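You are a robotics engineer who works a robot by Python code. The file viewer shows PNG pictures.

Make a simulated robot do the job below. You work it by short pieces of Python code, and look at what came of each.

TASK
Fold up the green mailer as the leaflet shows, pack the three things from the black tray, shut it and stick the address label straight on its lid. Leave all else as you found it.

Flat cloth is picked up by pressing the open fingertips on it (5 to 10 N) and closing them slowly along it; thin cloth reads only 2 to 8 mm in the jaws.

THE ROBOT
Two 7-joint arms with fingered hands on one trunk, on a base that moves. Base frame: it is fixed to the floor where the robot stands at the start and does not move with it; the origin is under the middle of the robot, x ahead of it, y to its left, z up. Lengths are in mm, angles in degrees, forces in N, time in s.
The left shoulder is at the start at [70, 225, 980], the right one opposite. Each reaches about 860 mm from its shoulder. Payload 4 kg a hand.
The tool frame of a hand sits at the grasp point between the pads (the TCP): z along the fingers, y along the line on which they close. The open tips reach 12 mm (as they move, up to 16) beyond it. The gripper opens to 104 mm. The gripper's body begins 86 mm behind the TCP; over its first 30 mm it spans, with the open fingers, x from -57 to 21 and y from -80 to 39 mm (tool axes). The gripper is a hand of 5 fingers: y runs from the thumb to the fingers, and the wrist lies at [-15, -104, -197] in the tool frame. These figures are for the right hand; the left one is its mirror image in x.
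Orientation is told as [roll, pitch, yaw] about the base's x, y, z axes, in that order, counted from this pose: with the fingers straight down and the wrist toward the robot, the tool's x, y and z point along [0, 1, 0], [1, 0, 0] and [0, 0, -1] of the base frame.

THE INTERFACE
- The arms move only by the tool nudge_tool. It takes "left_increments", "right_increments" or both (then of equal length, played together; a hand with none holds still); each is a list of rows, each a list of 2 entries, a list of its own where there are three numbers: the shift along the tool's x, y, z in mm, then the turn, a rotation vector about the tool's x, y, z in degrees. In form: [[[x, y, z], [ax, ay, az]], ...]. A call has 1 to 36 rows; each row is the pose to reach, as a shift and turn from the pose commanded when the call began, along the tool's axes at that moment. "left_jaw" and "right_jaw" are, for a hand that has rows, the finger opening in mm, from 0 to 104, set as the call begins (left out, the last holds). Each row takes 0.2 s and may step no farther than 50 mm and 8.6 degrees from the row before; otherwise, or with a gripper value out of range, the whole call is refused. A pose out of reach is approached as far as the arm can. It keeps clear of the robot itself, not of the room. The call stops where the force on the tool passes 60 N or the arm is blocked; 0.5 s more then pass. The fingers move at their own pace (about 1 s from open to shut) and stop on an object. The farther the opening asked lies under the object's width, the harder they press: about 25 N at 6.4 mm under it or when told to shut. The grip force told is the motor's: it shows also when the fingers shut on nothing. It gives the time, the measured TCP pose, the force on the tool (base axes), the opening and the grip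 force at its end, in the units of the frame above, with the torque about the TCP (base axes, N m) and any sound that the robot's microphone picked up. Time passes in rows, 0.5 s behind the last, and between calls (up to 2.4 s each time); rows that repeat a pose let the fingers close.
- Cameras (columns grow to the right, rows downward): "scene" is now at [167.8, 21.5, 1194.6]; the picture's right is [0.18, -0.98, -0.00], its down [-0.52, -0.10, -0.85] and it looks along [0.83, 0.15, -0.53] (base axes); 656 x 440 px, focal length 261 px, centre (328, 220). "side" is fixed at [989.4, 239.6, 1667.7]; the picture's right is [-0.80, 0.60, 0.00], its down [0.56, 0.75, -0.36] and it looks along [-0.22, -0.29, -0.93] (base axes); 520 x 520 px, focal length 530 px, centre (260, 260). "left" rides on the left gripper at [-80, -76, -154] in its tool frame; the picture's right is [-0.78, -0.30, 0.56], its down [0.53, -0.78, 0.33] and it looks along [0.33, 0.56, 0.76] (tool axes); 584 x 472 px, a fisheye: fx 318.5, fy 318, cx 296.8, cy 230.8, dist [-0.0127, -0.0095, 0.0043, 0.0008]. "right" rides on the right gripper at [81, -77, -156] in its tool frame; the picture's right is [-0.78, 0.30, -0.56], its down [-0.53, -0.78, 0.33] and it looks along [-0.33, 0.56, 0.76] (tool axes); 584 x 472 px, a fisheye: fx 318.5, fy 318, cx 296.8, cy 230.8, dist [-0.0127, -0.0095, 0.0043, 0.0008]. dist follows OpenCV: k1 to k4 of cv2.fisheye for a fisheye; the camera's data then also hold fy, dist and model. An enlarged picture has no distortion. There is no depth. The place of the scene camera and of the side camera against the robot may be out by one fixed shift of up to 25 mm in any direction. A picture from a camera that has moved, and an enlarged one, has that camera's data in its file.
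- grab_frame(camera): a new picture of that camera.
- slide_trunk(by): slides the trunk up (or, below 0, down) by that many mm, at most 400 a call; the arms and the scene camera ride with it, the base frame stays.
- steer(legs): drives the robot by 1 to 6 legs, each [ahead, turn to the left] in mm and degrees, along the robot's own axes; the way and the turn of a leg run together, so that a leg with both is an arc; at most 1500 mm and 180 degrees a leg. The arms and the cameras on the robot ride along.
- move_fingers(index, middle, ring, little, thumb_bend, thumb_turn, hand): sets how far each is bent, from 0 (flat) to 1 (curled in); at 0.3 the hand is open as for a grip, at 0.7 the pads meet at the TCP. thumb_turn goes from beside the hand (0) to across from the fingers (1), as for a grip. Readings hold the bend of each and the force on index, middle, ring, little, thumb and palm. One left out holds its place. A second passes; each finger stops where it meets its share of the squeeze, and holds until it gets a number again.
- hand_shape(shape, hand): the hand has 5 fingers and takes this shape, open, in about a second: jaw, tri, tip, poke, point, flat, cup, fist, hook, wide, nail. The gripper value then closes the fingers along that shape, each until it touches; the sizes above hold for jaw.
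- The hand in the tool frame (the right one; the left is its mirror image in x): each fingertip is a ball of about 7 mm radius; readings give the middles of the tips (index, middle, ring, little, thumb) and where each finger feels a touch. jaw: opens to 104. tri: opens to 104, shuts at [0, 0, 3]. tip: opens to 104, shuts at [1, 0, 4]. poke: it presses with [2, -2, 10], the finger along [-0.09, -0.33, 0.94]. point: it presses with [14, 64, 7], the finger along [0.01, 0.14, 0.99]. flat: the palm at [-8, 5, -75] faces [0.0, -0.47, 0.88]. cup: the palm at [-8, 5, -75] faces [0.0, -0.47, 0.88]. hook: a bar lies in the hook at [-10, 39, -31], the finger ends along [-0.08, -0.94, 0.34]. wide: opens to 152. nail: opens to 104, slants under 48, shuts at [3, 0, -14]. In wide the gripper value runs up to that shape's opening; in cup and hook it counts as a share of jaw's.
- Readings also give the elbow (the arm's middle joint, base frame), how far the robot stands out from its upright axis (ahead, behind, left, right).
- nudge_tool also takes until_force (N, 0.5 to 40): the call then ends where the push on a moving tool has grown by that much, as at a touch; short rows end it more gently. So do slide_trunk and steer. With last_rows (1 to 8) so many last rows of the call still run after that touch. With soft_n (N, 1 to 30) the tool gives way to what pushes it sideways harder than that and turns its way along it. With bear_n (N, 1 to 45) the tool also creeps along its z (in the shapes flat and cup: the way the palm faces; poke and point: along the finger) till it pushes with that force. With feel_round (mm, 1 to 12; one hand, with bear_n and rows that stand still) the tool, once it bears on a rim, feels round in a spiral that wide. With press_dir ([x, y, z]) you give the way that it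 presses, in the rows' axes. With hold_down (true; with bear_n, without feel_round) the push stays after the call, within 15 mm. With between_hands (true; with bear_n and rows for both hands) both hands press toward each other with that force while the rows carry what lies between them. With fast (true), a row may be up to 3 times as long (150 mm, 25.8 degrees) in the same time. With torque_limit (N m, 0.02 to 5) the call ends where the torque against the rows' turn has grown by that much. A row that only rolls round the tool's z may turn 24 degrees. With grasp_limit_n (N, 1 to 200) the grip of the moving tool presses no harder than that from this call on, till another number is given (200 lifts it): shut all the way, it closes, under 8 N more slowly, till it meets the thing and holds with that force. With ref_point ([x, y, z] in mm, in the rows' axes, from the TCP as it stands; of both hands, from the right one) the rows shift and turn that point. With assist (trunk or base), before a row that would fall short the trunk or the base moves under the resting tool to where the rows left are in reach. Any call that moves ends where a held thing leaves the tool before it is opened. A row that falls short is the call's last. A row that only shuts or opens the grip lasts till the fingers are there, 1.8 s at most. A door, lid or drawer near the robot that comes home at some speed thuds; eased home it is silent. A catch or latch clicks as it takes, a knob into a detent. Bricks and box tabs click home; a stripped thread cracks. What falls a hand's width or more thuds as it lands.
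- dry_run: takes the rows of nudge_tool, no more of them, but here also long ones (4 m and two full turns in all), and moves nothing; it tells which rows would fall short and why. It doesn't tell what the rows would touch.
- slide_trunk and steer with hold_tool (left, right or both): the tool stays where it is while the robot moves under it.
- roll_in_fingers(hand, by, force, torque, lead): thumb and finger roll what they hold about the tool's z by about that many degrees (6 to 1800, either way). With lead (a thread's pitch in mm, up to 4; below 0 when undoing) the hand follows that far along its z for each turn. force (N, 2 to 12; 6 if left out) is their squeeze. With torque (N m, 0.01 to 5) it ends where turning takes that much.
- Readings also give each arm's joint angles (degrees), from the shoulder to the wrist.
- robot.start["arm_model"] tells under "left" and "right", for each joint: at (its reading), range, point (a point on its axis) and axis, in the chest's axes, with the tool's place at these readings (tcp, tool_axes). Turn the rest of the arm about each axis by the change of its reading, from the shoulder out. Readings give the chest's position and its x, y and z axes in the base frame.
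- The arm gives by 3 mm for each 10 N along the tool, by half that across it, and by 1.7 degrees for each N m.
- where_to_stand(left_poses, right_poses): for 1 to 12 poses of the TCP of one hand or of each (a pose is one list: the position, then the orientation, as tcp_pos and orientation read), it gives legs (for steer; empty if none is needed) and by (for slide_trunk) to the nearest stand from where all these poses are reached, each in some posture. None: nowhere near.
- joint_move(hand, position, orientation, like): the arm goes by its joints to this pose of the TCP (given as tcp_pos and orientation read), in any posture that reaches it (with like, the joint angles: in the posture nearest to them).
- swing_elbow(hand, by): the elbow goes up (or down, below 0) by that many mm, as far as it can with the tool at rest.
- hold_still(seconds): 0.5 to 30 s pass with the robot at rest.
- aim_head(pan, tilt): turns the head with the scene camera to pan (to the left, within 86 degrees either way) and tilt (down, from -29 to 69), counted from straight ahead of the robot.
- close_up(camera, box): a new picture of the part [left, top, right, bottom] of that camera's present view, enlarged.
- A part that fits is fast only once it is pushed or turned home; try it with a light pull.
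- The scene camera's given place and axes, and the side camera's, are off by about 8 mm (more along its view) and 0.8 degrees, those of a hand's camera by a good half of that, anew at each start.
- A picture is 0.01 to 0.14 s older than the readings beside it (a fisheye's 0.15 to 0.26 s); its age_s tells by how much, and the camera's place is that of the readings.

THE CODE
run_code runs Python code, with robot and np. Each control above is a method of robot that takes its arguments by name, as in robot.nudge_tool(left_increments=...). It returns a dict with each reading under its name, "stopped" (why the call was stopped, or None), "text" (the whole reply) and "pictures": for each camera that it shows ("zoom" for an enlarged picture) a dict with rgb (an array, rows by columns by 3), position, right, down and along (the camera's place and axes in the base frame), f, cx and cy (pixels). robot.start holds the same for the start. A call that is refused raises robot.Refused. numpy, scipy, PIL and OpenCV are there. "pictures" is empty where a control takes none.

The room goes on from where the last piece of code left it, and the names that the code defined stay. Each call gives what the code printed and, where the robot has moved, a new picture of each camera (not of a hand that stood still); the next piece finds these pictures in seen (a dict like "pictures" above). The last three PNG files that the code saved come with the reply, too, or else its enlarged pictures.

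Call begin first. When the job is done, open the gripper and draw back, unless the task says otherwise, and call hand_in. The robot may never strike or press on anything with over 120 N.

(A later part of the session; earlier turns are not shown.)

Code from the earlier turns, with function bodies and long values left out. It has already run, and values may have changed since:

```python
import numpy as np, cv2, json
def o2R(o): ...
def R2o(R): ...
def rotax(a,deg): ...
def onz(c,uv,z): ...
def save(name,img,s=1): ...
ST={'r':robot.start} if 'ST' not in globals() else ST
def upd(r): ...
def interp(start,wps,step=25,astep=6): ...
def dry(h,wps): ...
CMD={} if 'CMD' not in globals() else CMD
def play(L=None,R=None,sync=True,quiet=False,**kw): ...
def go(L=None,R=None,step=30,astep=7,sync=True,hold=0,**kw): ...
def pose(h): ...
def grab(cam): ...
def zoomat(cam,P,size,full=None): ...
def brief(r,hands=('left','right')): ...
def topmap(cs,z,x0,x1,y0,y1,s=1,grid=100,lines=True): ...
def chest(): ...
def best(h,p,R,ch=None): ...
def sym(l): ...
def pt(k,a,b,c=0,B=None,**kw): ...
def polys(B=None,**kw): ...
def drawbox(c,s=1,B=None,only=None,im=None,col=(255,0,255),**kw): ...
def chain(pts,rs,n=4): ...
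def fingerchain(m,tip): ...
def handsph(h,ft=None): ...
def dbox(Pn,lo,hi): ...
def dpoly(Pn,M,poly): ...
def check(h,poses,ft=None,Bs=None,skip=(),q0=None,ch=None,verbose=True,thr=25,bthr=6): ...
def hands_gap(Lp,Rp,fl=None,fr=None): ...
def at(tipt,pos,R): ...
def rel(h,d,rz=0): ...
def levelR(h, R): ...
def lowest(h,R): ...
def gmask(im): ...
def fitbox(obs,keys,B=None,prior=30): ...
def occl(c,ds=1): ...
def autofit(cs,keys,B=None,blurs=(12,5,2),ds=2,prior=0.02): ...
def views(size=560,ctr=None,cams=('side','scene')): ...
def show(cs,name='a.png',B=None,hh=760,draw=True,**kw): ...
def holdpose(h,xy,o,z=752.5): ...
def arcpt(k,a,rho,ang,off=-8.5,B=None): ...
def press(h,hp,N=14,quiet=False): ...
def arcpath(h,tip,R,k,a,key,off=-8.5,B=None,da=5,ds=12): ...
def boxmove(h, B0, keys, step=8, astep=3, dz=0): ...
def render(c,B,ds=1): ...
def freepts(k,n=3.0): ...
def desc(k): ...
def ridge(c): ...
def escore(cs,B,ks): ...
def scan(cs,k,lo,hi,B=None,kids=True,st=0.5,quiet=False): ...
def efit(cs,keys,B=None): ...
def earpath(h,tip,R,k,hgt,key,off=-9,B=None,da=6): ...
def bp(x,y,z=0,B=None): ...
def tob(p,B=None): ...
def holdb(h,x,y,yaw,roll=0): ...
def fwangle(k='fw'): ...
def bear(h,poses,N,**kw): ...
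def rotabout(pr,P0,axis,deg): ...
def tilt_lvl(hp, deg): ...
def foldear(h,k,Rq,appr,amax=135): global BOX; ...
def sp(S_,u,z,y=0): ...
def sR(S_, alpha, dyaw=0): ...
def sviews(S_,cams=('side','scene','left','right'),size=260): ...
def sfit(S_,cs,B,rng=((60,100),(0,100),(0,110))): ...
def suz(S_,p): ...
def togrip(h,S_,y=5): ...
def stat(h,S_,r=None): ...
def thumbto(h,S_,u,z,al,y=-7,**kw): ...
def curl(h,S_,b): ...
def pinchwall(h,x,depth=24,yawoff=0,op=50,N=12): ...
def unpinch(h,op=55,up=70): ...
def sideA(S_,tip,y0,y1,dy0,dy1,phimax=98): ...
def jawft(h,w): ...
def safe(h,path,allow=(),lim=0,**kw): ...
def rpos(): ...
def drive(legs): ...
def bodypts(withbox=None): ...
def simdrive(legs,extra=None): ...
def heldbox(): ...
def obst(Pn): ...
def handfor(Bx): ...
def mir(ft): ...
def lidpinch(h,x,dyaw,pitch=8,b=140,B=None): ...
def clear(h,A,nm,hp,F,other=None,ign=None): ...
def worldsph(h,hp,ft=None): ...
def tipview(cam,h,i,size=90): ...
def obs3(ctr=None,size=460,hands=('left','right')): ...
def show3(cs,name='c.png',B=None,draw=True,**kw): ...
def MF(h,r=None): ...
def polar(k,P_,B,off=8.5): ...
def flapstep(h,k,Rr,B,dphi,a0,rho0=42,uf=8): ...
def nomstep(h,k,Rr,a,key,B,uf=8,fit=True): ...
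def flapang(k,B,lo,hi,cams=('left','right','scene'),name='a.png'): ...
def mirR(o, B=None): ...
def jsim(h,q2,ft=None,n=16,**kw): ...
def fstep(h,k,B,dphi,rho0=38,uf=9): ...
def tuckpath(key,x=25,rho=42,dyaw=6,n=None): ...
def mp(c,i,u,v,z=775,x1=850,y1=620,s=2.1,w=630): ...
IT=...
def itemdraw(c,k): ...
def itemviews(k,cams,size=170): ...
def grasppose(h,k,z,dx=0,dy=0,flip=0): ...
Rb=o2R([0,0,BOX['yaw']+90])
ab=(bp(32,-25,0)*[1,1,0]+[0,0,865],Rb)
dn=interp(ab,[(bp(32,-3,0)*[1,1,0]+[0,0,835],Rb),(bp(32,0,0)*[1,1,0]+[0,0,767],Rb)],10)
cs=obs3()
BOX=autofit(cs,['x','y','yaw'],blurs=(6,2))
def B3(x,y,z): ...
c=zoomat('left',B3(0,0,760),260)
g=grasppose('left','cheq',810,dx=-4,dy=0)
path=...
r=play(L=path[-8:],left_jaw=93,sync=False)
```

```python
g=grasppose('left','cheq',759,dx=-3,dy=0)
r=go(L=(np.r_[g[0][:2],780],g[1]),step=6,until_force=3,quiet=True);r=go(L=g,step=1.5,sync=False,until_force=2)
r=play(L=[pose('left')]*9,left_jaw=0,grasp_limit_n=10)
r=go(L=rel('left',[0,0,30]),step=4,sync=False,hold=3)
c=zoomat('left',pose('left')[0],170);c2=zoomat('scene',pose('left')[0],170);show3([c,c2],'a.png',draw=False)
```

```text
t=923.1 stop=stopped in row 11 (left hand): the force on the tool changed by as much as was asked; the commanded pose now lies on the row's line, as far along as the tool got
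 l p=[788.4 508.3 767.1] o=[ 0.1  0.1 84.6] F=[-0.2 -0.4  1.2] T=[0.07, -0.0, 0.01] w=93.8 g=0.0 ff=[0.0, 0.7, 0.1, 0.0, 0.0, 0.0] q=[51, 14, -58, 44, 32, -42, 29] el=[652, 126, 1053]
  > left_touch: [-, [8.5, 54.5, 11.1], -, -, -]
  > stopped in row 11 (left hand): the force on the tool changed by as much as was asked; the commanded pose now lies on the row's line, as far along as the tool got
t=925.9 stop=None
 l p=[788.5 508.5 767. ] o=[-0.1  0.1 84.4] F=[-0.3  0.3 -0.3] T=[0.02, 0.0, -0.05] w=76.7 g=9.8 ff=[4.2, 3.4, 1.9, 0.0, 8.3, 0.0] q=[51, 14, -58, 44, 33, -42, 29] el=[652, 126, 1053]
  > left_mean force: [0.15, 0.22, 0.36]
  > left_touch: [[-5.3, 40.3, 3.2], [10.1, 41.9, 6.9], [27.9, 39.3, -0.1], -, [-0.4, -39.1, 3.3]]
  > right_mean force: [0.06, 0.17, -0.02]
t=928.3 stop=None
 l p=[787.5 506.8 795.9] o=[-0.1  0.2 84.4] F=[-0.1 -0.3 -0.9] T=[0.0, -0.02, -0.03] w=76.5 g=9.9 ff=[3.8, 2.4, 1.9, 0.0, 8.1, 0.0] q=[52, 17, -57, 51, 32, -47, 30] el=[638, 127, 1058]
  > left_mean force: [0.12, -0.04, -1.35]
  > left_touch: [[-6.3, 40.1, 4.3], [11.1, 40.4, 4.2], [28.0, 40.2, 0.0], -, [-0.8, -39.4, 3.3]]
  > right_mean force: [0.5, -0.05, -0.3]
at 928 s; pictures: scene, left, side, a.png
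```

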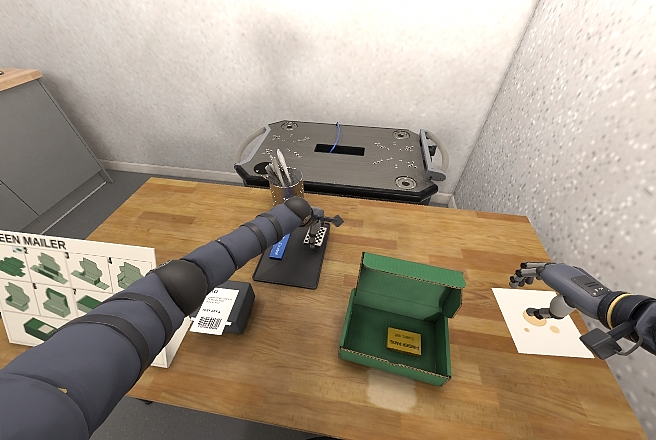

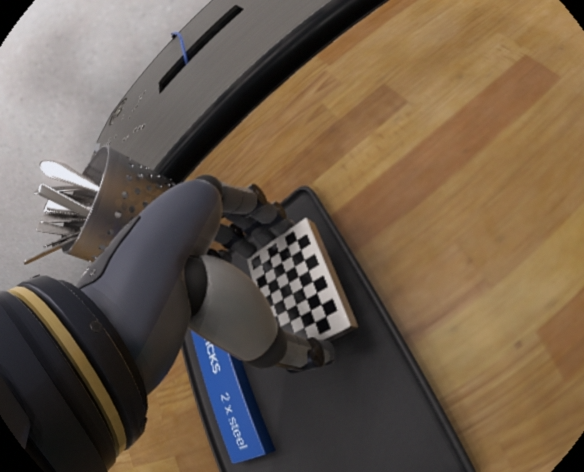

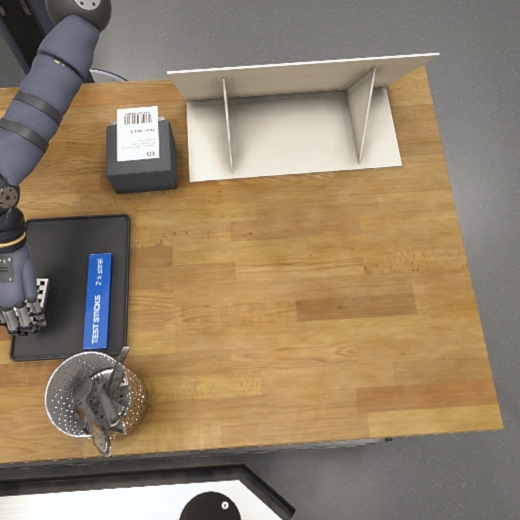

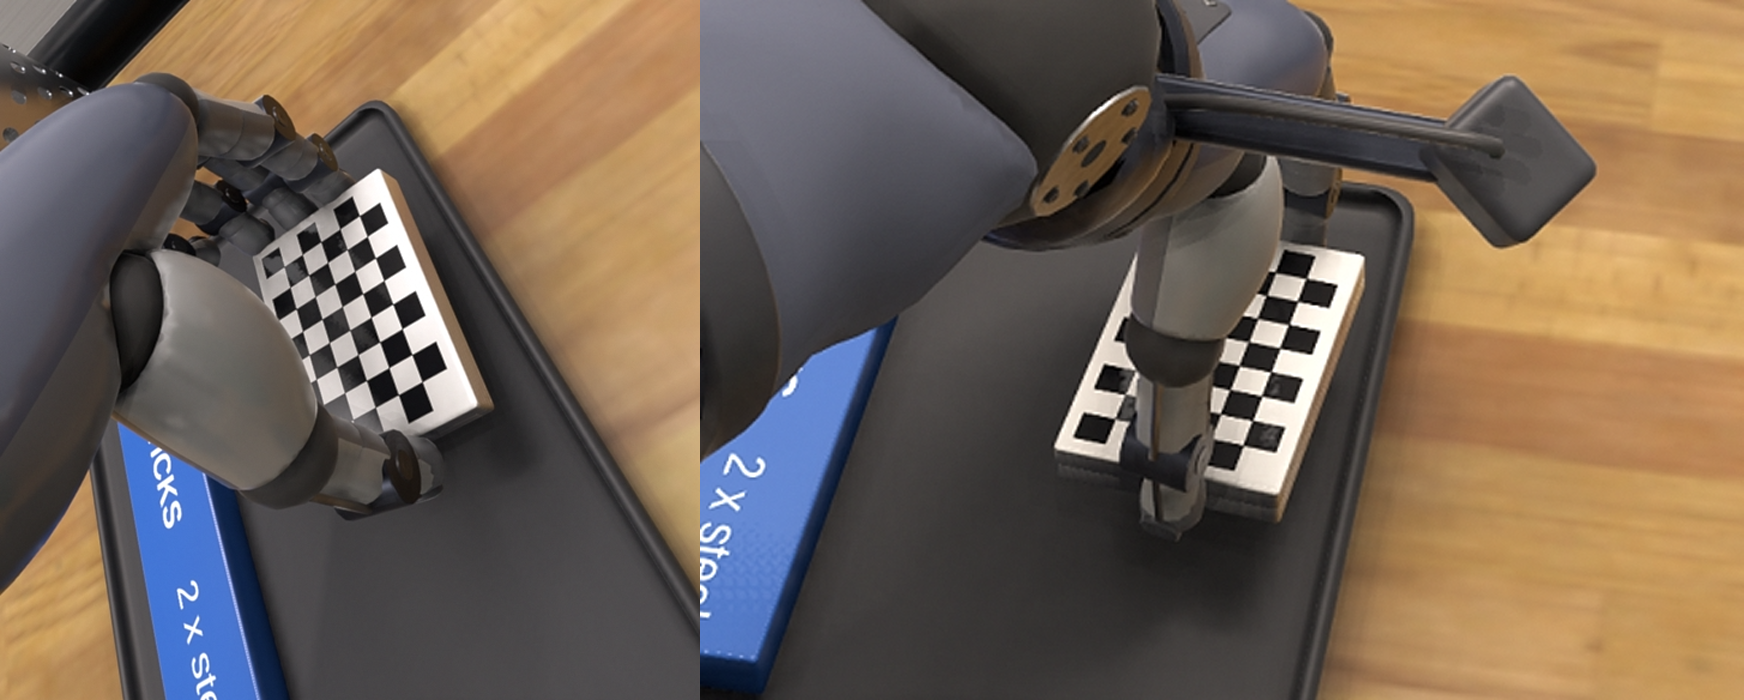

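```python
FTc=np.array(ST['r']['left_fingertips']);FTo=FTc.copy();FTo[:4,1]+=4.5;FTo[4,1]-=4.5
Rb=o2R([0,0,BOX['yaw']+90])
for x,y in ((-42,-3),(-42,0),(-42,-6)):
    check('left',interp((B3(x,y-18,865),Rb),[(B3(x,y,835),Rb),(B3(x,y,766),Rb)],8),ft=FTo,bthr=14,thr=0)
path=interp(CMD['left'],[(np.array([780,480,865.]),Rb),(np.array([770,380,865.]),Rb),(np.array([840,175,865.]),Rb),(np.array([930,165,865.]),Rb),(B3(-42,-40,865),Rb),(B3(-42,-20,865),Rb)],20,5)
safe('left',path,thr=50,bthr=15,lim=5)
r=play(L=path,sync=False);upd(robot.aim_head(pan=-8,tilt=55))
cs=obs3();B=autofit(cs,['x','y','yaw'],blurs=(6,2));show3(cs)
```

```text
left rows 14 min joint margin 19 at 0 [32, 11, -71, 110, 0, -96, 67] ik err 0.0 at 0
  base-index 3@13; base-middle 3@13; base-ring 6@13; base-thumb 4@13; bw-middle 13@13; bw-ring 14@13; dM-little 7@7; dM-palm 5@7; fw-thumb 12@13
left rows 14 min joint margin 19 at 0 [33, 11, -71, 110, 1, -96, 67] ik err 0.0 at 0
  base-index 3@13; base-middle 3@13; base-ring 6@13; base-thumb 4@13; bw-little 12@13; bw-middle 10@13; bw-ring 11@13; dM-little 7@4; dM-palm 5@4; lid-little 14@9; lid-middle 13@7; lid-ring 13@8
left rows 14 min joint margin 19 at 0 [32, 11, -71, 111, 0, -96, 67] ik err 0.0 at 0
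  base-index 3@13; base-middle 3@13; base-ring 6@13; base-thumb 4@13; dM-little 8@8; dM-palm 6@8; fw-thumb 9@13
left rows 31 min joint margin 11 at 20 [30, 41, -72, 133, 6, -89, 73] ik err 0.0 at 18
  dM-little 9@28; tray-index 38@0; tray-middle 38@0; tray-ring 42@0; tray-thumb 39@0
t=935.1 stop=None
 l p=[988.6 210.7 864.4] o=[ 0.   0.1 84.6] F=[-0.4 -0.1 -0.9] T=[0.03, 0.01, 0.02] w=77.0 g=10.3 ff=[3.7, 2.4, 1.9, 0.1, 8.0, 0.1] q=[30, 10, -69, 112, -1, -97, 65] el=[674, 43, 968]
  > left_touch: [[-5.6, 40.1, 4.2], [10.7, 40.5, 3.9], [28.0, 40.4, 0.2], -, [-0.1, -39.6, 3.2]]
{'x': 1033.2, 'y': 227.4, 'yaw': -5.5} cost 3640
at 936 s; pictures: scene, left, side, c.png
```

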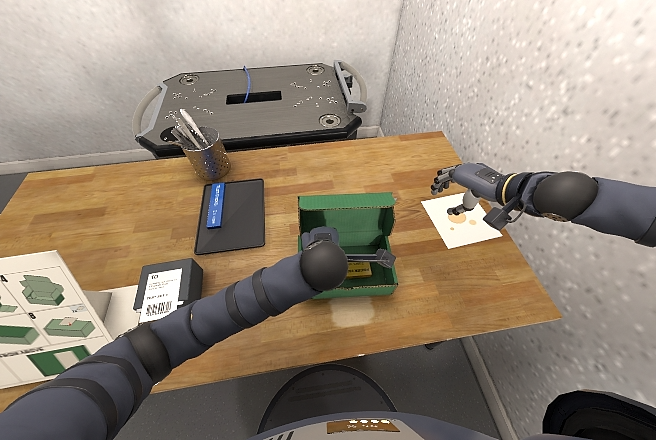

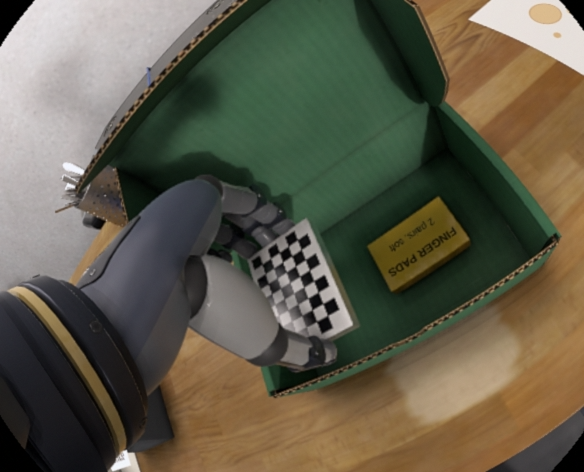

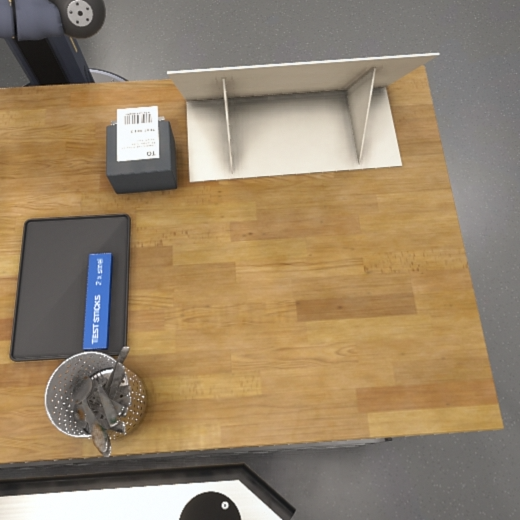

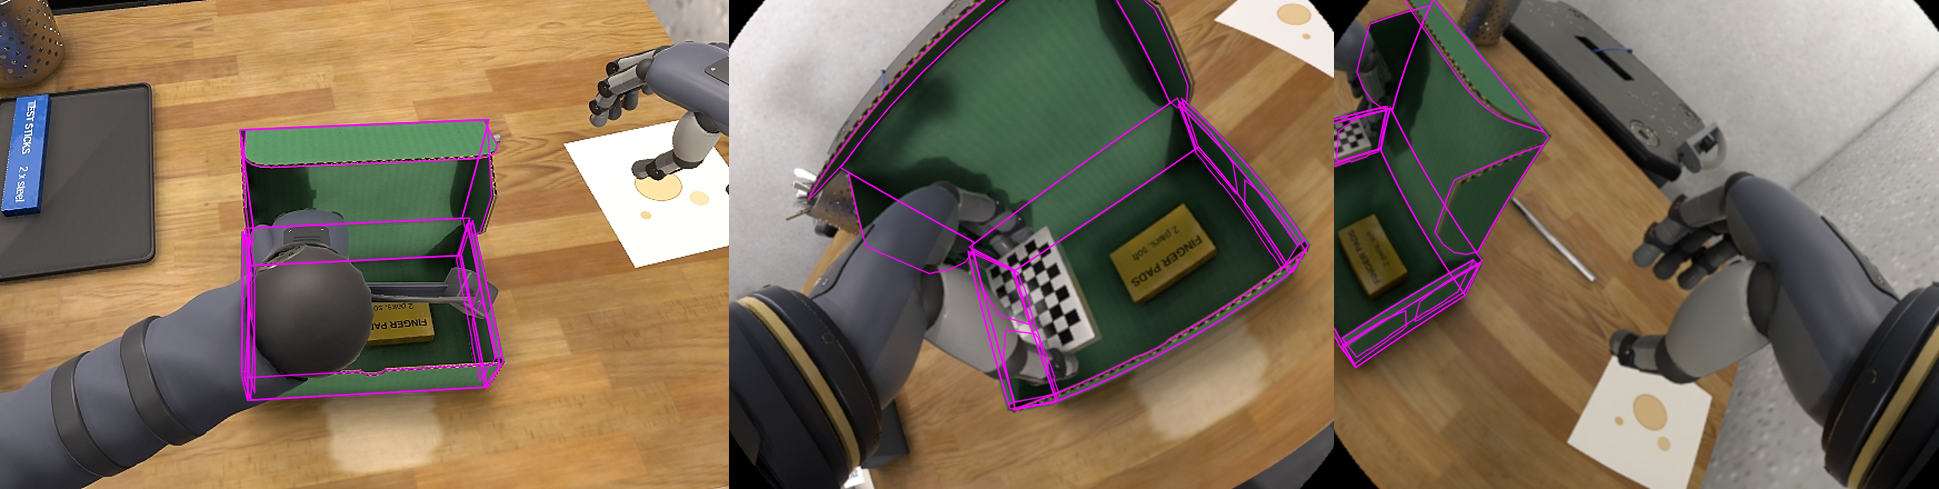

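```python
r=go(L=[(B3(-41,-3,835),Rb),(B3(-41,-2,782),Rb)],step=7,until_force=3,quiet=True);assert not r['stopped']
r=go(L=(B3(-41,-2,758),Rb),step=1.5,sync=False,until_force=2.5)
r=play(L=[pose('left')]*6,left_jaw=87)
r=go(L=[(B3(-41,-3,835),Rb),(B3(-41,-30,865),Rb)],step=8,until_force=3,quiet=True);assert not r['stopped']
c=zoomat('left',B3(0,0,760),260);save('b.png',c['rgb'])
```

```text
t=943.5 stop=stopped in row 14 (left hand): the force on the tool changed by as much as was asked; the commanded pose now lies on the row's line, as far along as the tool got
 l p=[992.4 228.8 765.9] o=[ 0.   0.  84.6] F=[ 0.3  1.5 -1.6] T=[0.0, -0.02, 0.0] w=78.0 g=9.8 ff=[4.2, 2.3, 1.0, 0.0, 7.5, 0.1] q=[27, 11, -72, 95, -5, -80, 70] el=[672, 28, 960]
  > left_touch: [[-6.5, 40.1, 4.4], [9.7, 39.7, 4.4], [26.6, 39.3, 1.8], -, [-0.1, -40.8, 3.2]]
  > stopped in row 14 (left hand): the force on the tool changed by as much as was asked; the commanded pose now lies on the row's line, as far along as the tool got
t=945.5 stop=None
 l p=[992.4 227.4 766.2] o=[ 0.   0.  84.6] F=[-0.6  0.6 -0.4] T=[-0.02, 0.02, 0.0] w=87.4 g=0.0 ff=[0.0, 0.0, 0.1, 0.0, 0.0, 0.0] q=[27, 11, -72, 96, -5, -80, 70] el=[673, 26, 958]
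  > left_mean force: [-0.06, -0.06, -0.13]
  > right_mean force: [-0.03, 0.06, 0.12]
at 950 s; pictures: scene, left, side, b.png
```

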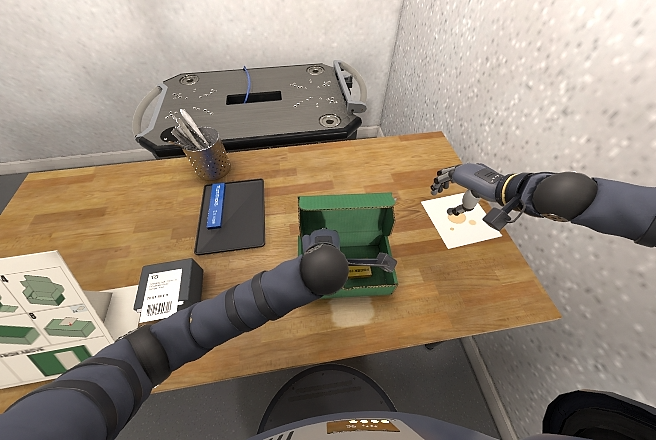

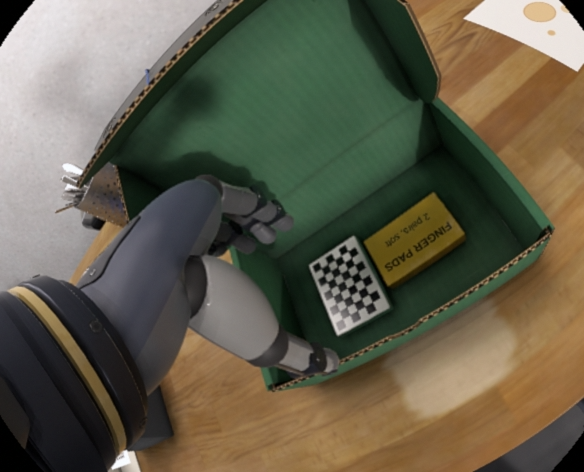

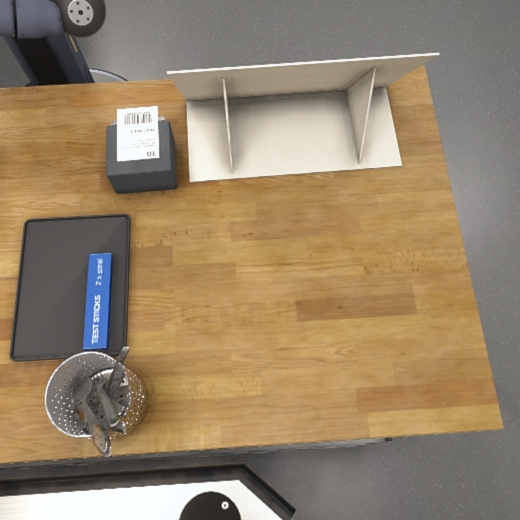

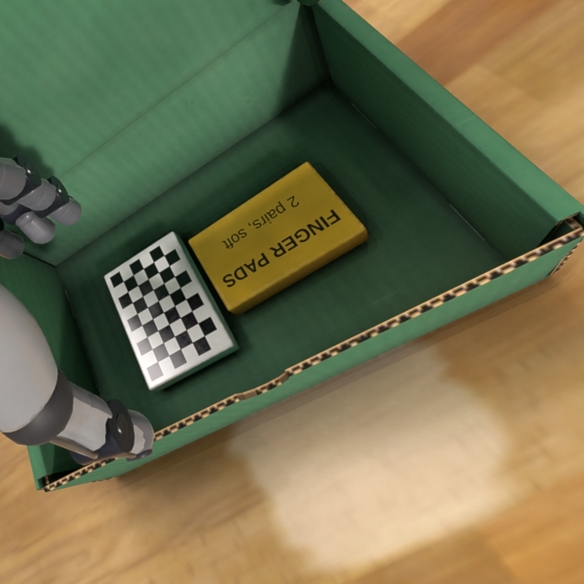

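```python
def chestat(x,y,h,z): return (np.array([x,y,z],float),rotax([0,0,1],h))
print(chest()[0],rpos())
ftb=jawft('left',50)
for st_ in ((953,-169,65,1100),(953,-169,65,1150),(950,-165,72,1100),(960,-175,55,1130),(936,-170,89,1050)):
    ch=chestat(*st_)
    for fl in (-180,):
        g=grasppose('left','blue',766,dx=-5,flip=fl);q,e,m,pts=best('left',*g,ch=ch);print(st_,R2o(g[1]),g[0],q.round(),round(e),round(m),pts[3].round())
        check('left',[(g[0]+[0,0,100],g[1]),g],ft=ftb,q0=q,ch=ch,thr=130)
c=zoomat('scene',[660,630,850],260);c2=zoomat('side',[660,630,850],260);show3([c,c2],'a.png',draw=False)
```

```text
[ 936.8 -204.3 1248.8] [ 936.  -205.7   88.7]
(953, -169, 65, 1100) [0. 0. 0.] [673. 498. 766.] [ 57.  72. -70.  58. -54.  73.  88.] 0 42 [ 543.  214. 1042.]
left rows 2 min joint margin 33 at 0 [69, 77, -69, 64, -58, 82, 98] ik err 0.0 at 0
  cup-arm 58@1; cup-index 111@0; cup-little 58@1; cup-middle 92@1; cup-palm 56@1; cup-ring 75@1; cup-thumb 105@0; cup-wrist 53@1; leaf-arm -8@1; printer-arm 121@1; table-index 5@1; table-little 24@1; table-middle 5@1; table-palm 81@1; table-ring 9@1; table-thumb 6@1; table-wrist 128@1; tray-index -7@1; tray-little 9@1; tray-middle -7@1; tray-palm 66@1; tray-ring -6@1; tray-thumb -7@1; tray-wrist 113@1
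(953, -169, 65, 1150) [0. 0. 0.] [673. 498. 766.] [ 53.  68. -70.  51. -52.  70.  82.] 0 45 [ 557.  222. 1070.]
left rows 2 min joint margin 38 at 0 [63, 75, -70, 61, -56, 77, 93] ik err 0.0 at 1
  cup-arm 58@1; cup-index 111@0; cup-little 58@1; cup-middle 92@1; cup-palm 56@1; cup-ring 75@1; cup-thumb 105@0; cup-wrist 53@1; leaf-arm 15@1; table-index 5@1; table-little 24@1; table-middle 5@1; table-palm 81@1; table-ring 9@1; table-thumb 6@1; table-wrist 128@1; tray-index -7@1; tray-little 9@1; tray-middle -7@1; tray-palm 66@1; tray-ring -6@1; tray-thumb -7@1; tray-wrist 113@1
(950, -165, 72, 1100) [0. 0. 0.] [673. 498. 766.] [ 66.  61. -77.  53. -56.  74.  89.] 0 41 [ 541.  212. 1034.]
left rows 2 min joint margin 33 at 0 [78, 66, -78, 60, -58, 82, 98] ik err 0.0 at 0
  cup-arm 58@1; cup-index 111@0; cup-little 58@1; cup-middle 92@1; cup-palm 56@1; cup-ring 75@1; cup-thumb 105@0; cup-wrist 53@1; leaf-arm -12@1; printer-arm 115@1; table-index 5@1; table-little 24@1; table-middle 5@1; table-palm 81@1; table-ring 9@1; table-thumb 6@1; table-wrist 128@1; tray-index -7@1; tray-little 9@1; tray-middle -7@1; tray-palm 66@1; tray-ring -6@1; tray-thumb -7@1; tray-wrist 113@1
(960, -175, 55, 1130) [0. 0. 0.] [673. 498. 766.] [ 24.  83. -47.  56. -42.  69.  78.] 0 46 [ 569.  227. 1084.]
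left rows 2 min joint margin 40 at 0 [25, 92, -42, 64, -42, 75, 87] ik err 0.0 at 0
  cup-arm 58@1; cup-index 111@0; cup-little 58@1; cup-middle 92@1; cup-palm 56@1; cup-ring 75@1; cup-thumb 105@0; cup-wrist 53@1; leaf-arm 31@1; table-index 5@1; table-little 24@1; table-middle 5@1; table-palm 81@1; table-ring 9@1; table-thumb 6@1; table-wrist 128@1; tray-index -7@1; tray-little 9@1; tray-middle -7@1; tray-palm 66@1; tray-ring -6@1; tray-thumb -7@1; tray-wrist 113@1
(936, -170, 89, 1050) [0. 0. 0.] [673. 498. 766.] [ 80.  27. -83.  27. -59.  84.  87.] 0 25 [ 585.  205. 1001.]
left rows 2 min joint margin 25 at 1 [80, 27, -83, 27, -59, 84, 86] ik err 0.0 at 1
  cup-arm 58@1; cup-index 111@0; cup-little 58@1; cup-middle 92@1; cup-palm 56@1; cup-ring 75@1; cup-thumb 105@0; cup-wrist 53@1; leaf-arm 18@0; printer-arm 92@1; table-index 5@1; table-little 24@1; table-middle 5@1; table-palm 81@1; table-ring 9@1; table-thumb 6@1; table-wrist 128@1; tray-index -7@1; tray-little 9@1; tray-middle -7@1; tray-palm 66@1; tray-ring -6@1; tray-thumb -7@1; tray-wrist 113@1
at 950 s; pictures: a.png
```

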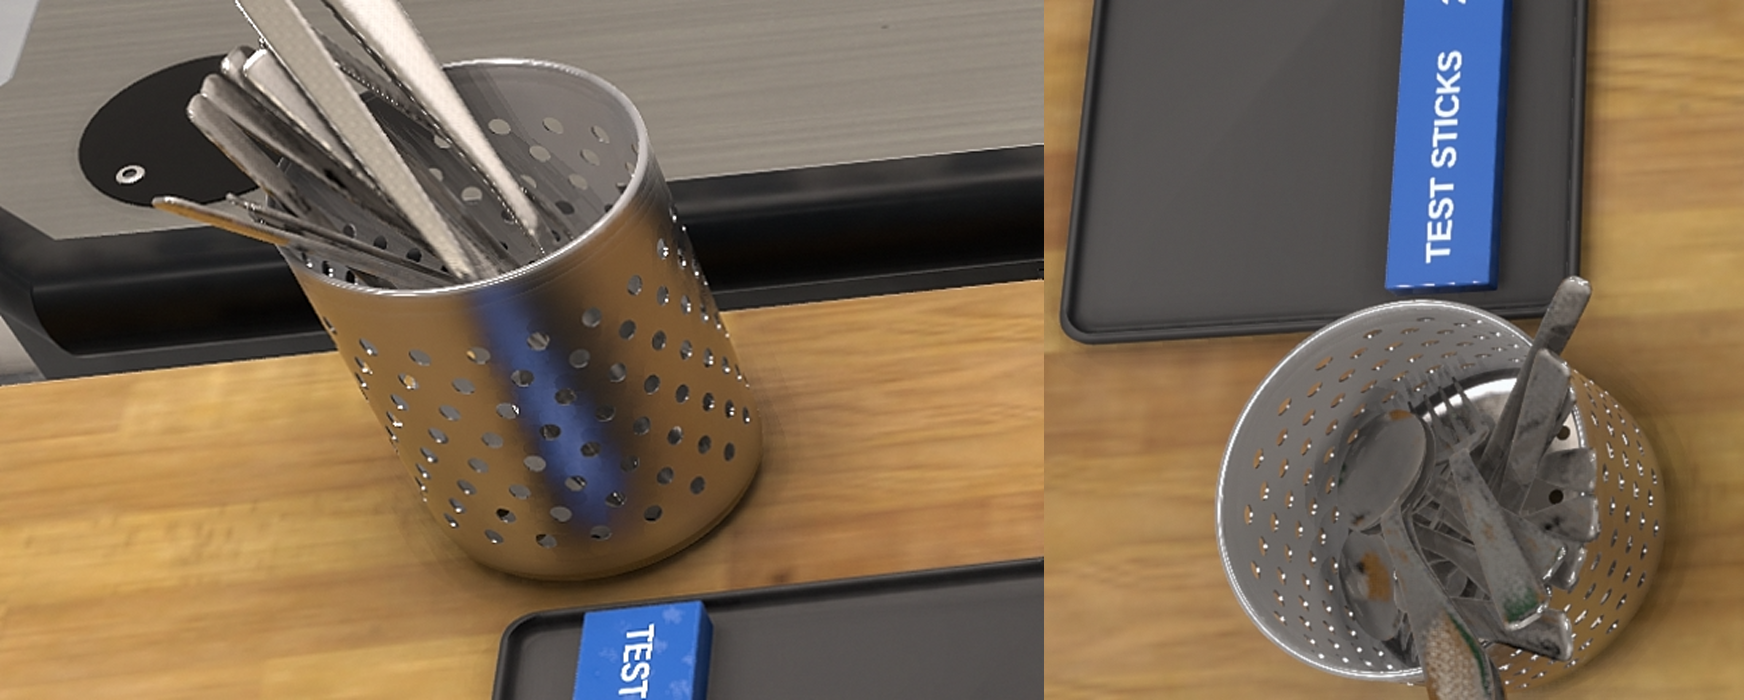

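```python
ftr=jawft('right',50)
for st_ in ((915,-165,118,1130),(915,-165,118,1200),(915,-165,128,1200),(860,-170,110,1180),(800,-170,100,1180),(800,-180,110,1250)):
    ch=chestat(*st_)
    g=grasppose('right','blue',766,dx=5,flip=0);q,e,m,pts=best('right',*g,ch=ch);print(st_,R2o(g[1]),g[0],q.round(),round(e),round(m),pts[3].round())
    check('right',[(g[0]+[0,0,100],g[1]),g],ft=ftr,q0=q,ch=ch,thr=0,bthr=100)
for st_ in ((936,-170,89,1100),(953,-169,65,1150)):
    ch=chestat(*st_)
    g=grasppose('left','blue',766,dx=-5,flip=0);q,e,m,pts=best('left',*g,ch=ch);print('LEFT',st_,R2o(g[1]),g[0],q.round(),round(e),round(m),pts[3].round())
```

```text
(915, -165, 118, 1130) [  0.   0. 180.] [673. 498. 766.] [ 74.  16. -90.  39. -67.  49. 127.] 0 37 [ 999.  310. 1042.]
right rows 2 min joint margin 34 at 0 [84, 21, -90, 50, -69, 55, 138] ik err 0.0 at 1
  dM-arm 19@1; lid-arm 11@1; tray-index -7@1; tray-middle -7@1; tray-ring -6@1; tray-thumb -7@1; tuck-arm 6@1
(915, -165, 118, 1200) [  0.   0. 180.] [673. 498. 766.] [ 63.   3. -48.  16.  81. -55. -69.] 0 14 [ 942.  269. 1063.]
right rows 2 min joint margin 14 at 1 [63, 3, -48, 16, 80, -55, -69] ik err 0.0 at 1
  dM-arm 34@1; lid-arm 27@1; tray-index -7@1; tray-middle -7@1; tray-ring -6@1; tray-thumb -7@1; tuck-arm 17@1
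(915, -165, 128, 1200) [  0.   0. 180.] [673. 498. 766.] [ 52.  26. -50.  46.  81. -54. -52.] 0 44 [ 999.  305. 1025.]
right rows 2 min joint margin 44 at 1 [52, 26, -49, 46, 80, -55, -52] ik err 0.0 at 0
  dM-arm 7@1; lid-arm -3@1; tray-index -7@1; tray-middle -7@1; tray-ring -6@1; tray-thumb -7@1; tuck-arm -7@1
(860, -170, 110, 1180) [  0.   0. 180.] [673. 498. 766.] [ 67.  -3. -43.   9.  77. -59. -76.] 1 7 [ 912.  251. 1064.]
right rows 2 min joint margin 3 at 1 [68, -5, -45, 5, 80, -59, -78] ik err 0.9 at 1
  dM-arm 51@0; lid-arm 43@0; tray-index -7@1; tray-middle -7@1; tray-ring -6@1; tray-thumb -7@1; tuck-arm 16@0
(800, -170, 100, 1180) [  0.   0. 180.] [673. 498. 766.] [ 69. -11. -52.   2.  86. -61. -83.] 24 0 [ 879.  224. 1077.]
right rows 2 min joint margin 0 at 0 [170, -23, -13, 2, 123, -115, -172] ik err 1559.6 at 1
  tray-index -7@1; tray-middle -7@1; tray-ring -6@1; tray-thumb -7@1
(800, -180, 110, 1250) [  0.   0. 180.] [673. 498. 766.] [ 63.  -1. -46.   2.  86. -57. -89.] 23 0 [ 868.  238. 1111.]
right rows 2 min joint margin 0 at 0 [170, -23, -1, 2, 130, -115, -172] ik err 1670.6 at 1
  tray-index -7@1; tray-middle -7@1; tray-ring -6@1; tray-thumb -7@1
LEFT (936, -170, 89, 1100) [  0.   0. 180.] [673. 508. 766.] [ 56.  -8.   5.  44. -46. -99.  87.] 0 15 [759. 185. 932.]
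LEFT (953, -169, 65, 1150) [  0.   0. 180.] [673. 508. 766.] [ 40.   1.  42.  73. -61. -92.  69.] 0 23 [856. 198. 906.]
at 950 s; pictures: none, as the robot has not moved
```

```python
path=interp(pose('left'),[(B3(-42,-55,870),Rb),(np.array([840,170,870.]),Rb),(np.array([760,340,880.]),o2R([0,0,100]))],20,5)
safe('left',path,thr=50,bthr=15,lim=5);play(L=path,left_jaw=49,quiet=True)
o=simdrive([[35,0]]);assert min(o.values())>35;drive([[35,0]])
r=upd(robot.slide_trunk(by=-130,hold_tool='both'));CMD.clear();brief(r);print(chest()[0])
g=grasppose('left','blue',766,dx=-5,dy=0,flip=0);up=(g[0]+[0,0,50],g[1])
path=interp(pose('left'),[(np.array([720,440,860.]),o2R([0,0,150])),up],15,5)
check('left',path+[g],ft=ftb,thr=70,bthr=60);print(dry('left',[path[len(path)//3],path[2*len(path)//3],up,g]))
```

```text
left rows 20 min joint margin 10 at 9 [-2, 21, -37, 134, -7, -90, 37] ik err 0.0 at 9
  dM-little 11@2
end [ 937. -171.   89.] {'table': 116, 'leaf': 76, 'cup': 184, 'printer': 109, 'wall': 79, 'tray': 101}
stop None at [ 936.  -169.2   89.1] w 48.1 38.5 F [-0.1  0.4  0.5] [ 0.9  0.5 -0.4] []
t=958.3 stop=None
 l p=[759.4 374.6 878.4] o=[-0.4  0.  99.9] F=[-0.6 -0.2 -0.1] T=[0.01, 0.03, -0.01] w=48.1 g=0.2 ff=[0.0, 0.0, 0.0, 0.1, 0.0, 0.1] q=[46, 38, -44, 117, 30, -100, 59] el=[526, 114, 942]
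 r p=[1261.2  307.4  960.4] o=[  0.2 -14.8 110. ] F=[-0.1 -0.3 -0.4] T=[-0.03, -0.03, -0.01] w=38.5 g=0.1 ff=[0.0, 0.0, 0.0, 0.0, 0.1, 0.0] q=[82, 91, -81, 128, 72, -42, 25] el=[1495, -90, 1121]
[ 937.8 -168.2 1118.2]
left rows 19 min joint margin 17 at 17 [83, 18, -97, 48, 60, -98, 123] ik err 0.0 at 14
  cup-cam 18@18; leaf-arm 18@0; table-index 5@18; table-little 24@18; table-middle 5@18; table-ring 9@18; table-thumb 6@18; tray-index -7@18; tray-little 9@18; tray-middle -7@18; tray-palm 66@18; tray-ring -6@18; tray-thumb -7@18
every row is in reach
left fingertips at the last pose, as now bent (base frame): [[1046.0, -113.0, 761.0], [1037.0, -127.0, 761.0], [1027.0, -141.0, 765.0], [1017.0, -151.0, 777.0], [1095.0, -153.0, 762.0]]
at 958 s; pictures: scene, right, left, side
```

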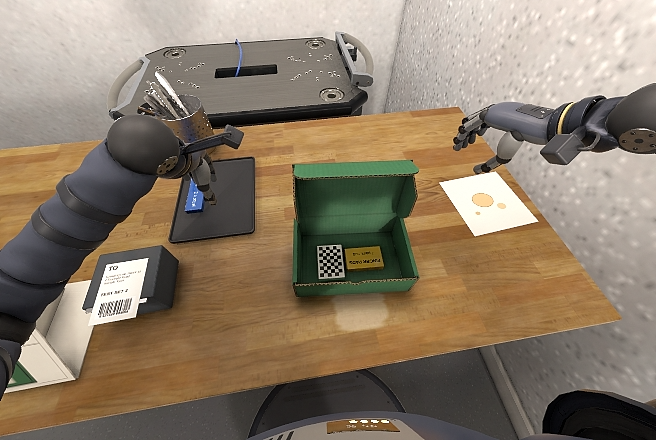

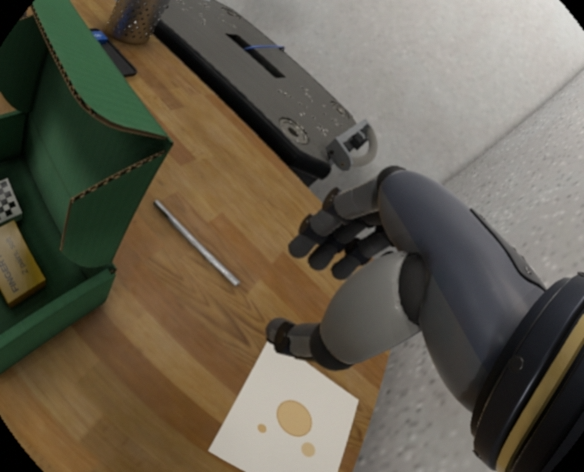

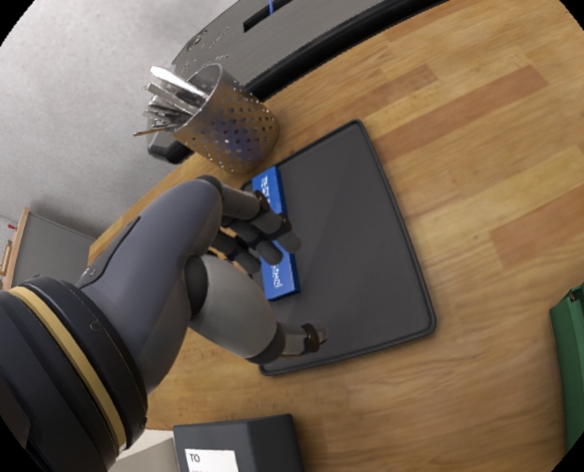

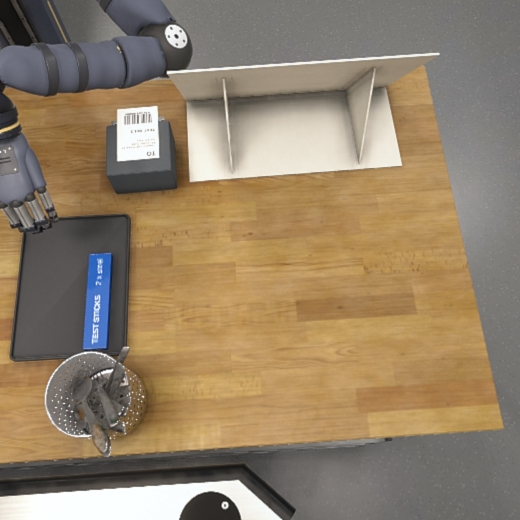

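```python
r=upd(robot.slide_trunk(by=130,hold_tool='both'));CMD.clear();brief(r)
path=interp(pose('left'),[(np.array([745,420,860.]),o2R([0,0,140])),(np.array([700,450,850.]),o2R([0,0,175]))],12,5)
safe('left',path,ft=ftb,thr=110,bthr=60)
r=play(L=path[:len(path)//2]);r=play(L=path[len(path)//2:],sync=False)
```

```text
t=960.8 stop=None
 l p=[759.5 376.7 877. ] o=[-0.4  0.  99.9] F=[-0.2 -1.  -0.1] T=[-0.05, 0.0, -0.01] w=48.1 g=0.1 ff=[0.0, 0.0, 0.0, 0.0, 0.1, 0.0] q=[34, 38, -50, 109, 18, -82, 62] el=[527, 74, 1032]
 r p=[1260.7  307.4  957.9] o=[  0.2 -14.8 110. ] F=[-0.6 -0.2 -0.5] T=[0.01, 0.03, -0.01] w=38.5 g=0.1 ff=[0.0, 0.0, 0.0, 0.1, 0.1, 0.0] q=[67, 86, -92, 123, 39, -24, 45] el=[1491, -70, 1230]
left rows 16 min joint margin 15 at 15 [67, 23, -86, 64, 44, -100, 130] ik err 0.0 at 15
  leaf-arm 64@7; table-index 89@15; table-little 108@15; table-middle 89@15; table-ring 93@15; table-thumb 90@15; tray-index 74@15; tray-little 93@15; tray-middle 74@15; tray-ring 78@15; tray-thumb 75@15
t=962.7 stop=None
 l p=[744.9 414.5 861.4] o=[  0.    0.1 135.4] F=[ 0.1 -0.  -0.2] T=[0.02, 0.02, -0.03] w=48.1 g=0.1 ff=[0.0, 0.1, 0.0, 0.0, 0.0, 0.0] q=[38, 24, -48, 92, 5, -100, 84] el=[597, 105, 1012]
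t=964.7 stop=None
 l p=[700.4 447.1 849.5] o=[  0.    0.3 174.8] F=[-0.2  0.6 -0.4] T=[0.01, -0.0, -0.03] w=48.1 g=0.0 ff=[0.0, 0.1, 0.0, 0.0, 0.1, 0.0] q=[45, 12, -38, 65, -2, -109, 105] el=[664, 148, 1032]
at 965 s; pictures: scene, left, side
```

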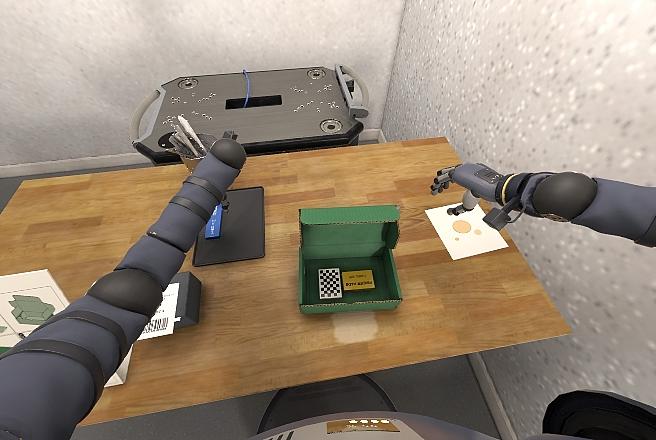

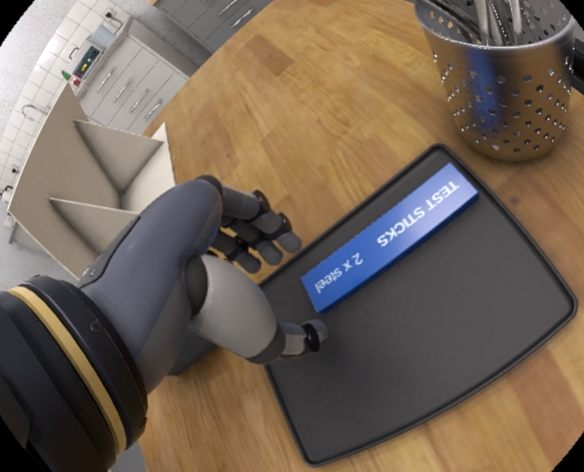

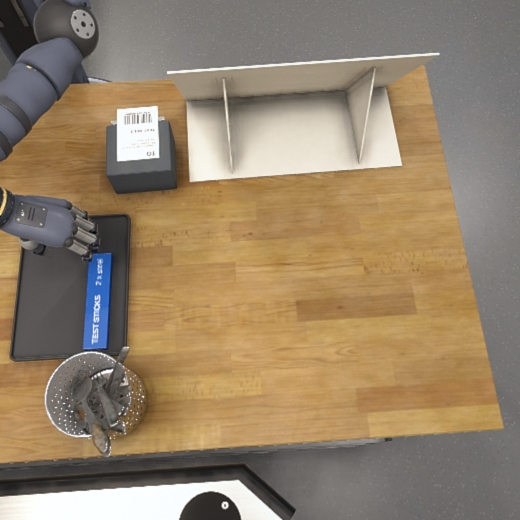

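```python
zl=zoomat('left',[680,520,765],260);zd=zoomat('side',[680,520,765],260)
ims=[topmap(zl,z,610,740,400,640,s=3.6,grid=10,lines=False) for z in (768,)]+[topmap(zd,768,610,740,400,640,s=3.6,grid=10,lines=False)]
save('a.png',np.hstack(ims))
cl=grab('left');print('cup base',onz(cl,(478,151),750),onz(cl,(530,160),750),onz(cl,(570,133),750))
itemviews('blue',('left','side'),230)
save('b.png',np.hstack(ims))
```

```text
cup base [652.6 623.3 750. ] [694.  654.7 750. ] [702.4 710.1 750. ]
at 965 s; pictures: a.png, b.png
```

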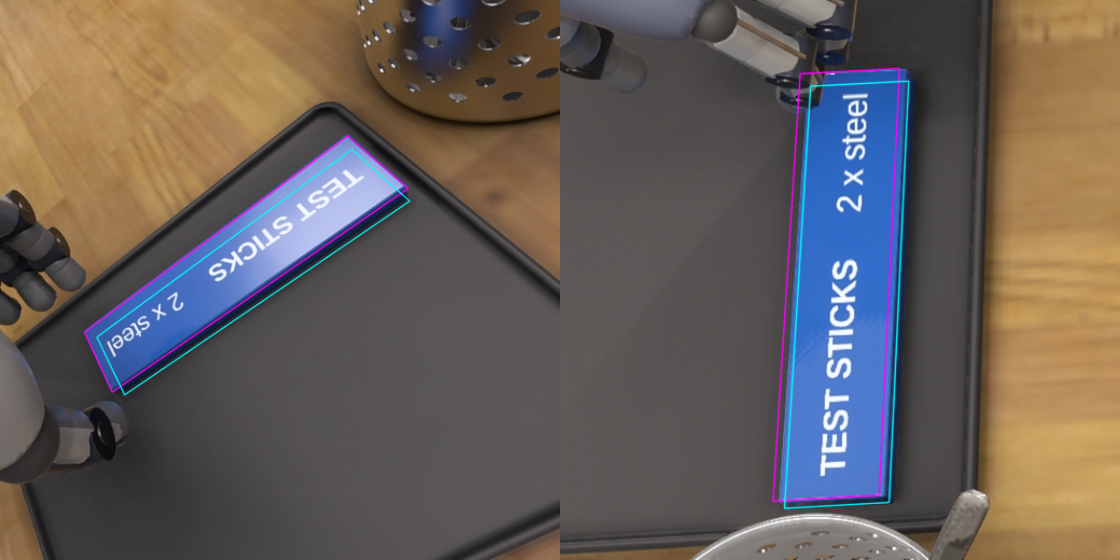

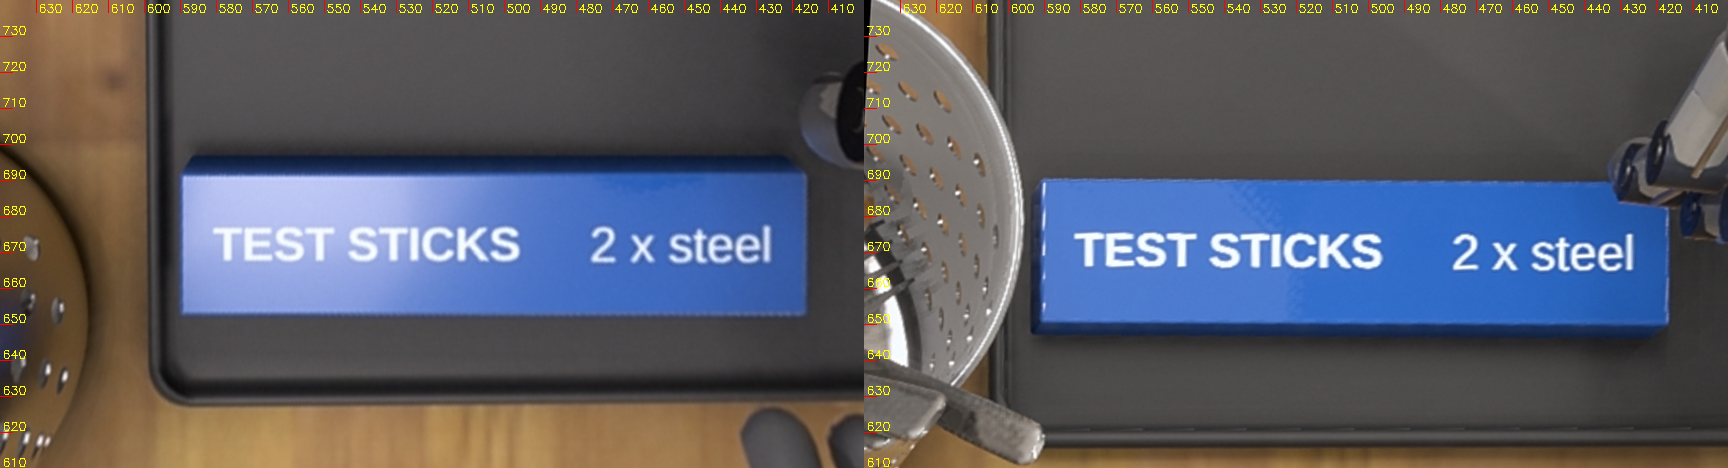

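```python
IT['blue']['c']=np.array([672.,503.]);Rg=o2R([0,0,180])
r=go(L=(np.array([673.5,500,885.]),Rg),step=10,astep=3)
pr=pose('right')[0];r=upd(robot.slide_trunk(by=-85));CMD.clear();brief(r)
print(dry('left',[(np.array([673.5,505,762.]),Rg)]))
itemviews('blue',('left','side'),200)
```

```text
t=966.6 stop=None
 l p=[674.7 500.1 886.7] o=[  -0.1    0.  -179.6] F=[ 1.1  0.6 -0.1] T=[0.0, -0.02, -0.02] w=48.1 g=0.0 ff=[0.0, 0.1, 0.0, 0.0, 0.0, 0.0] q=[57, 8, -38, 45, -1, -105, 105] el=[683, 192, 1083]
t=968.2 stop=None
 l p=[672.9 500.6 803.7] o=[  -0.1   -0.  -179.5] F=[0.4 0.7 0.2] T=[0.0, -0.02, 0.04] w=48.1 g=0.1 ff=[0.1, 0.0, 0.1, 0.0, 0.1, 0.0] q=[57, 8, -38, 45, 0, -105, 105] el=[680, 191, 999]
 r p=[1259.9  307.9  876.1] o=[  0.2 -14.9 110. ] F=[0.6 0.2 0.6] T=[0.02, -0.02, -0.02] w=38.5 g=0.1 ff=[0.0, 0.0, 0.0, 0.0, 0.0, 0.0] q=[67, 86, -91, 123, 39, -24, 45] el=[1490, -67, 1145]
every row is in reach
left fingertips at the last pose, as now bent (base frame): [[1045.0, -117.0, 756.0], [1036.0, -131.0, 756.0], [1026.0, -145.0, 761.0], [1016.0, -155.0, 773.0], [1094.0, -157.0, 757.0]]
at 968 s; pictures: scene, right, left, side, a.png
```

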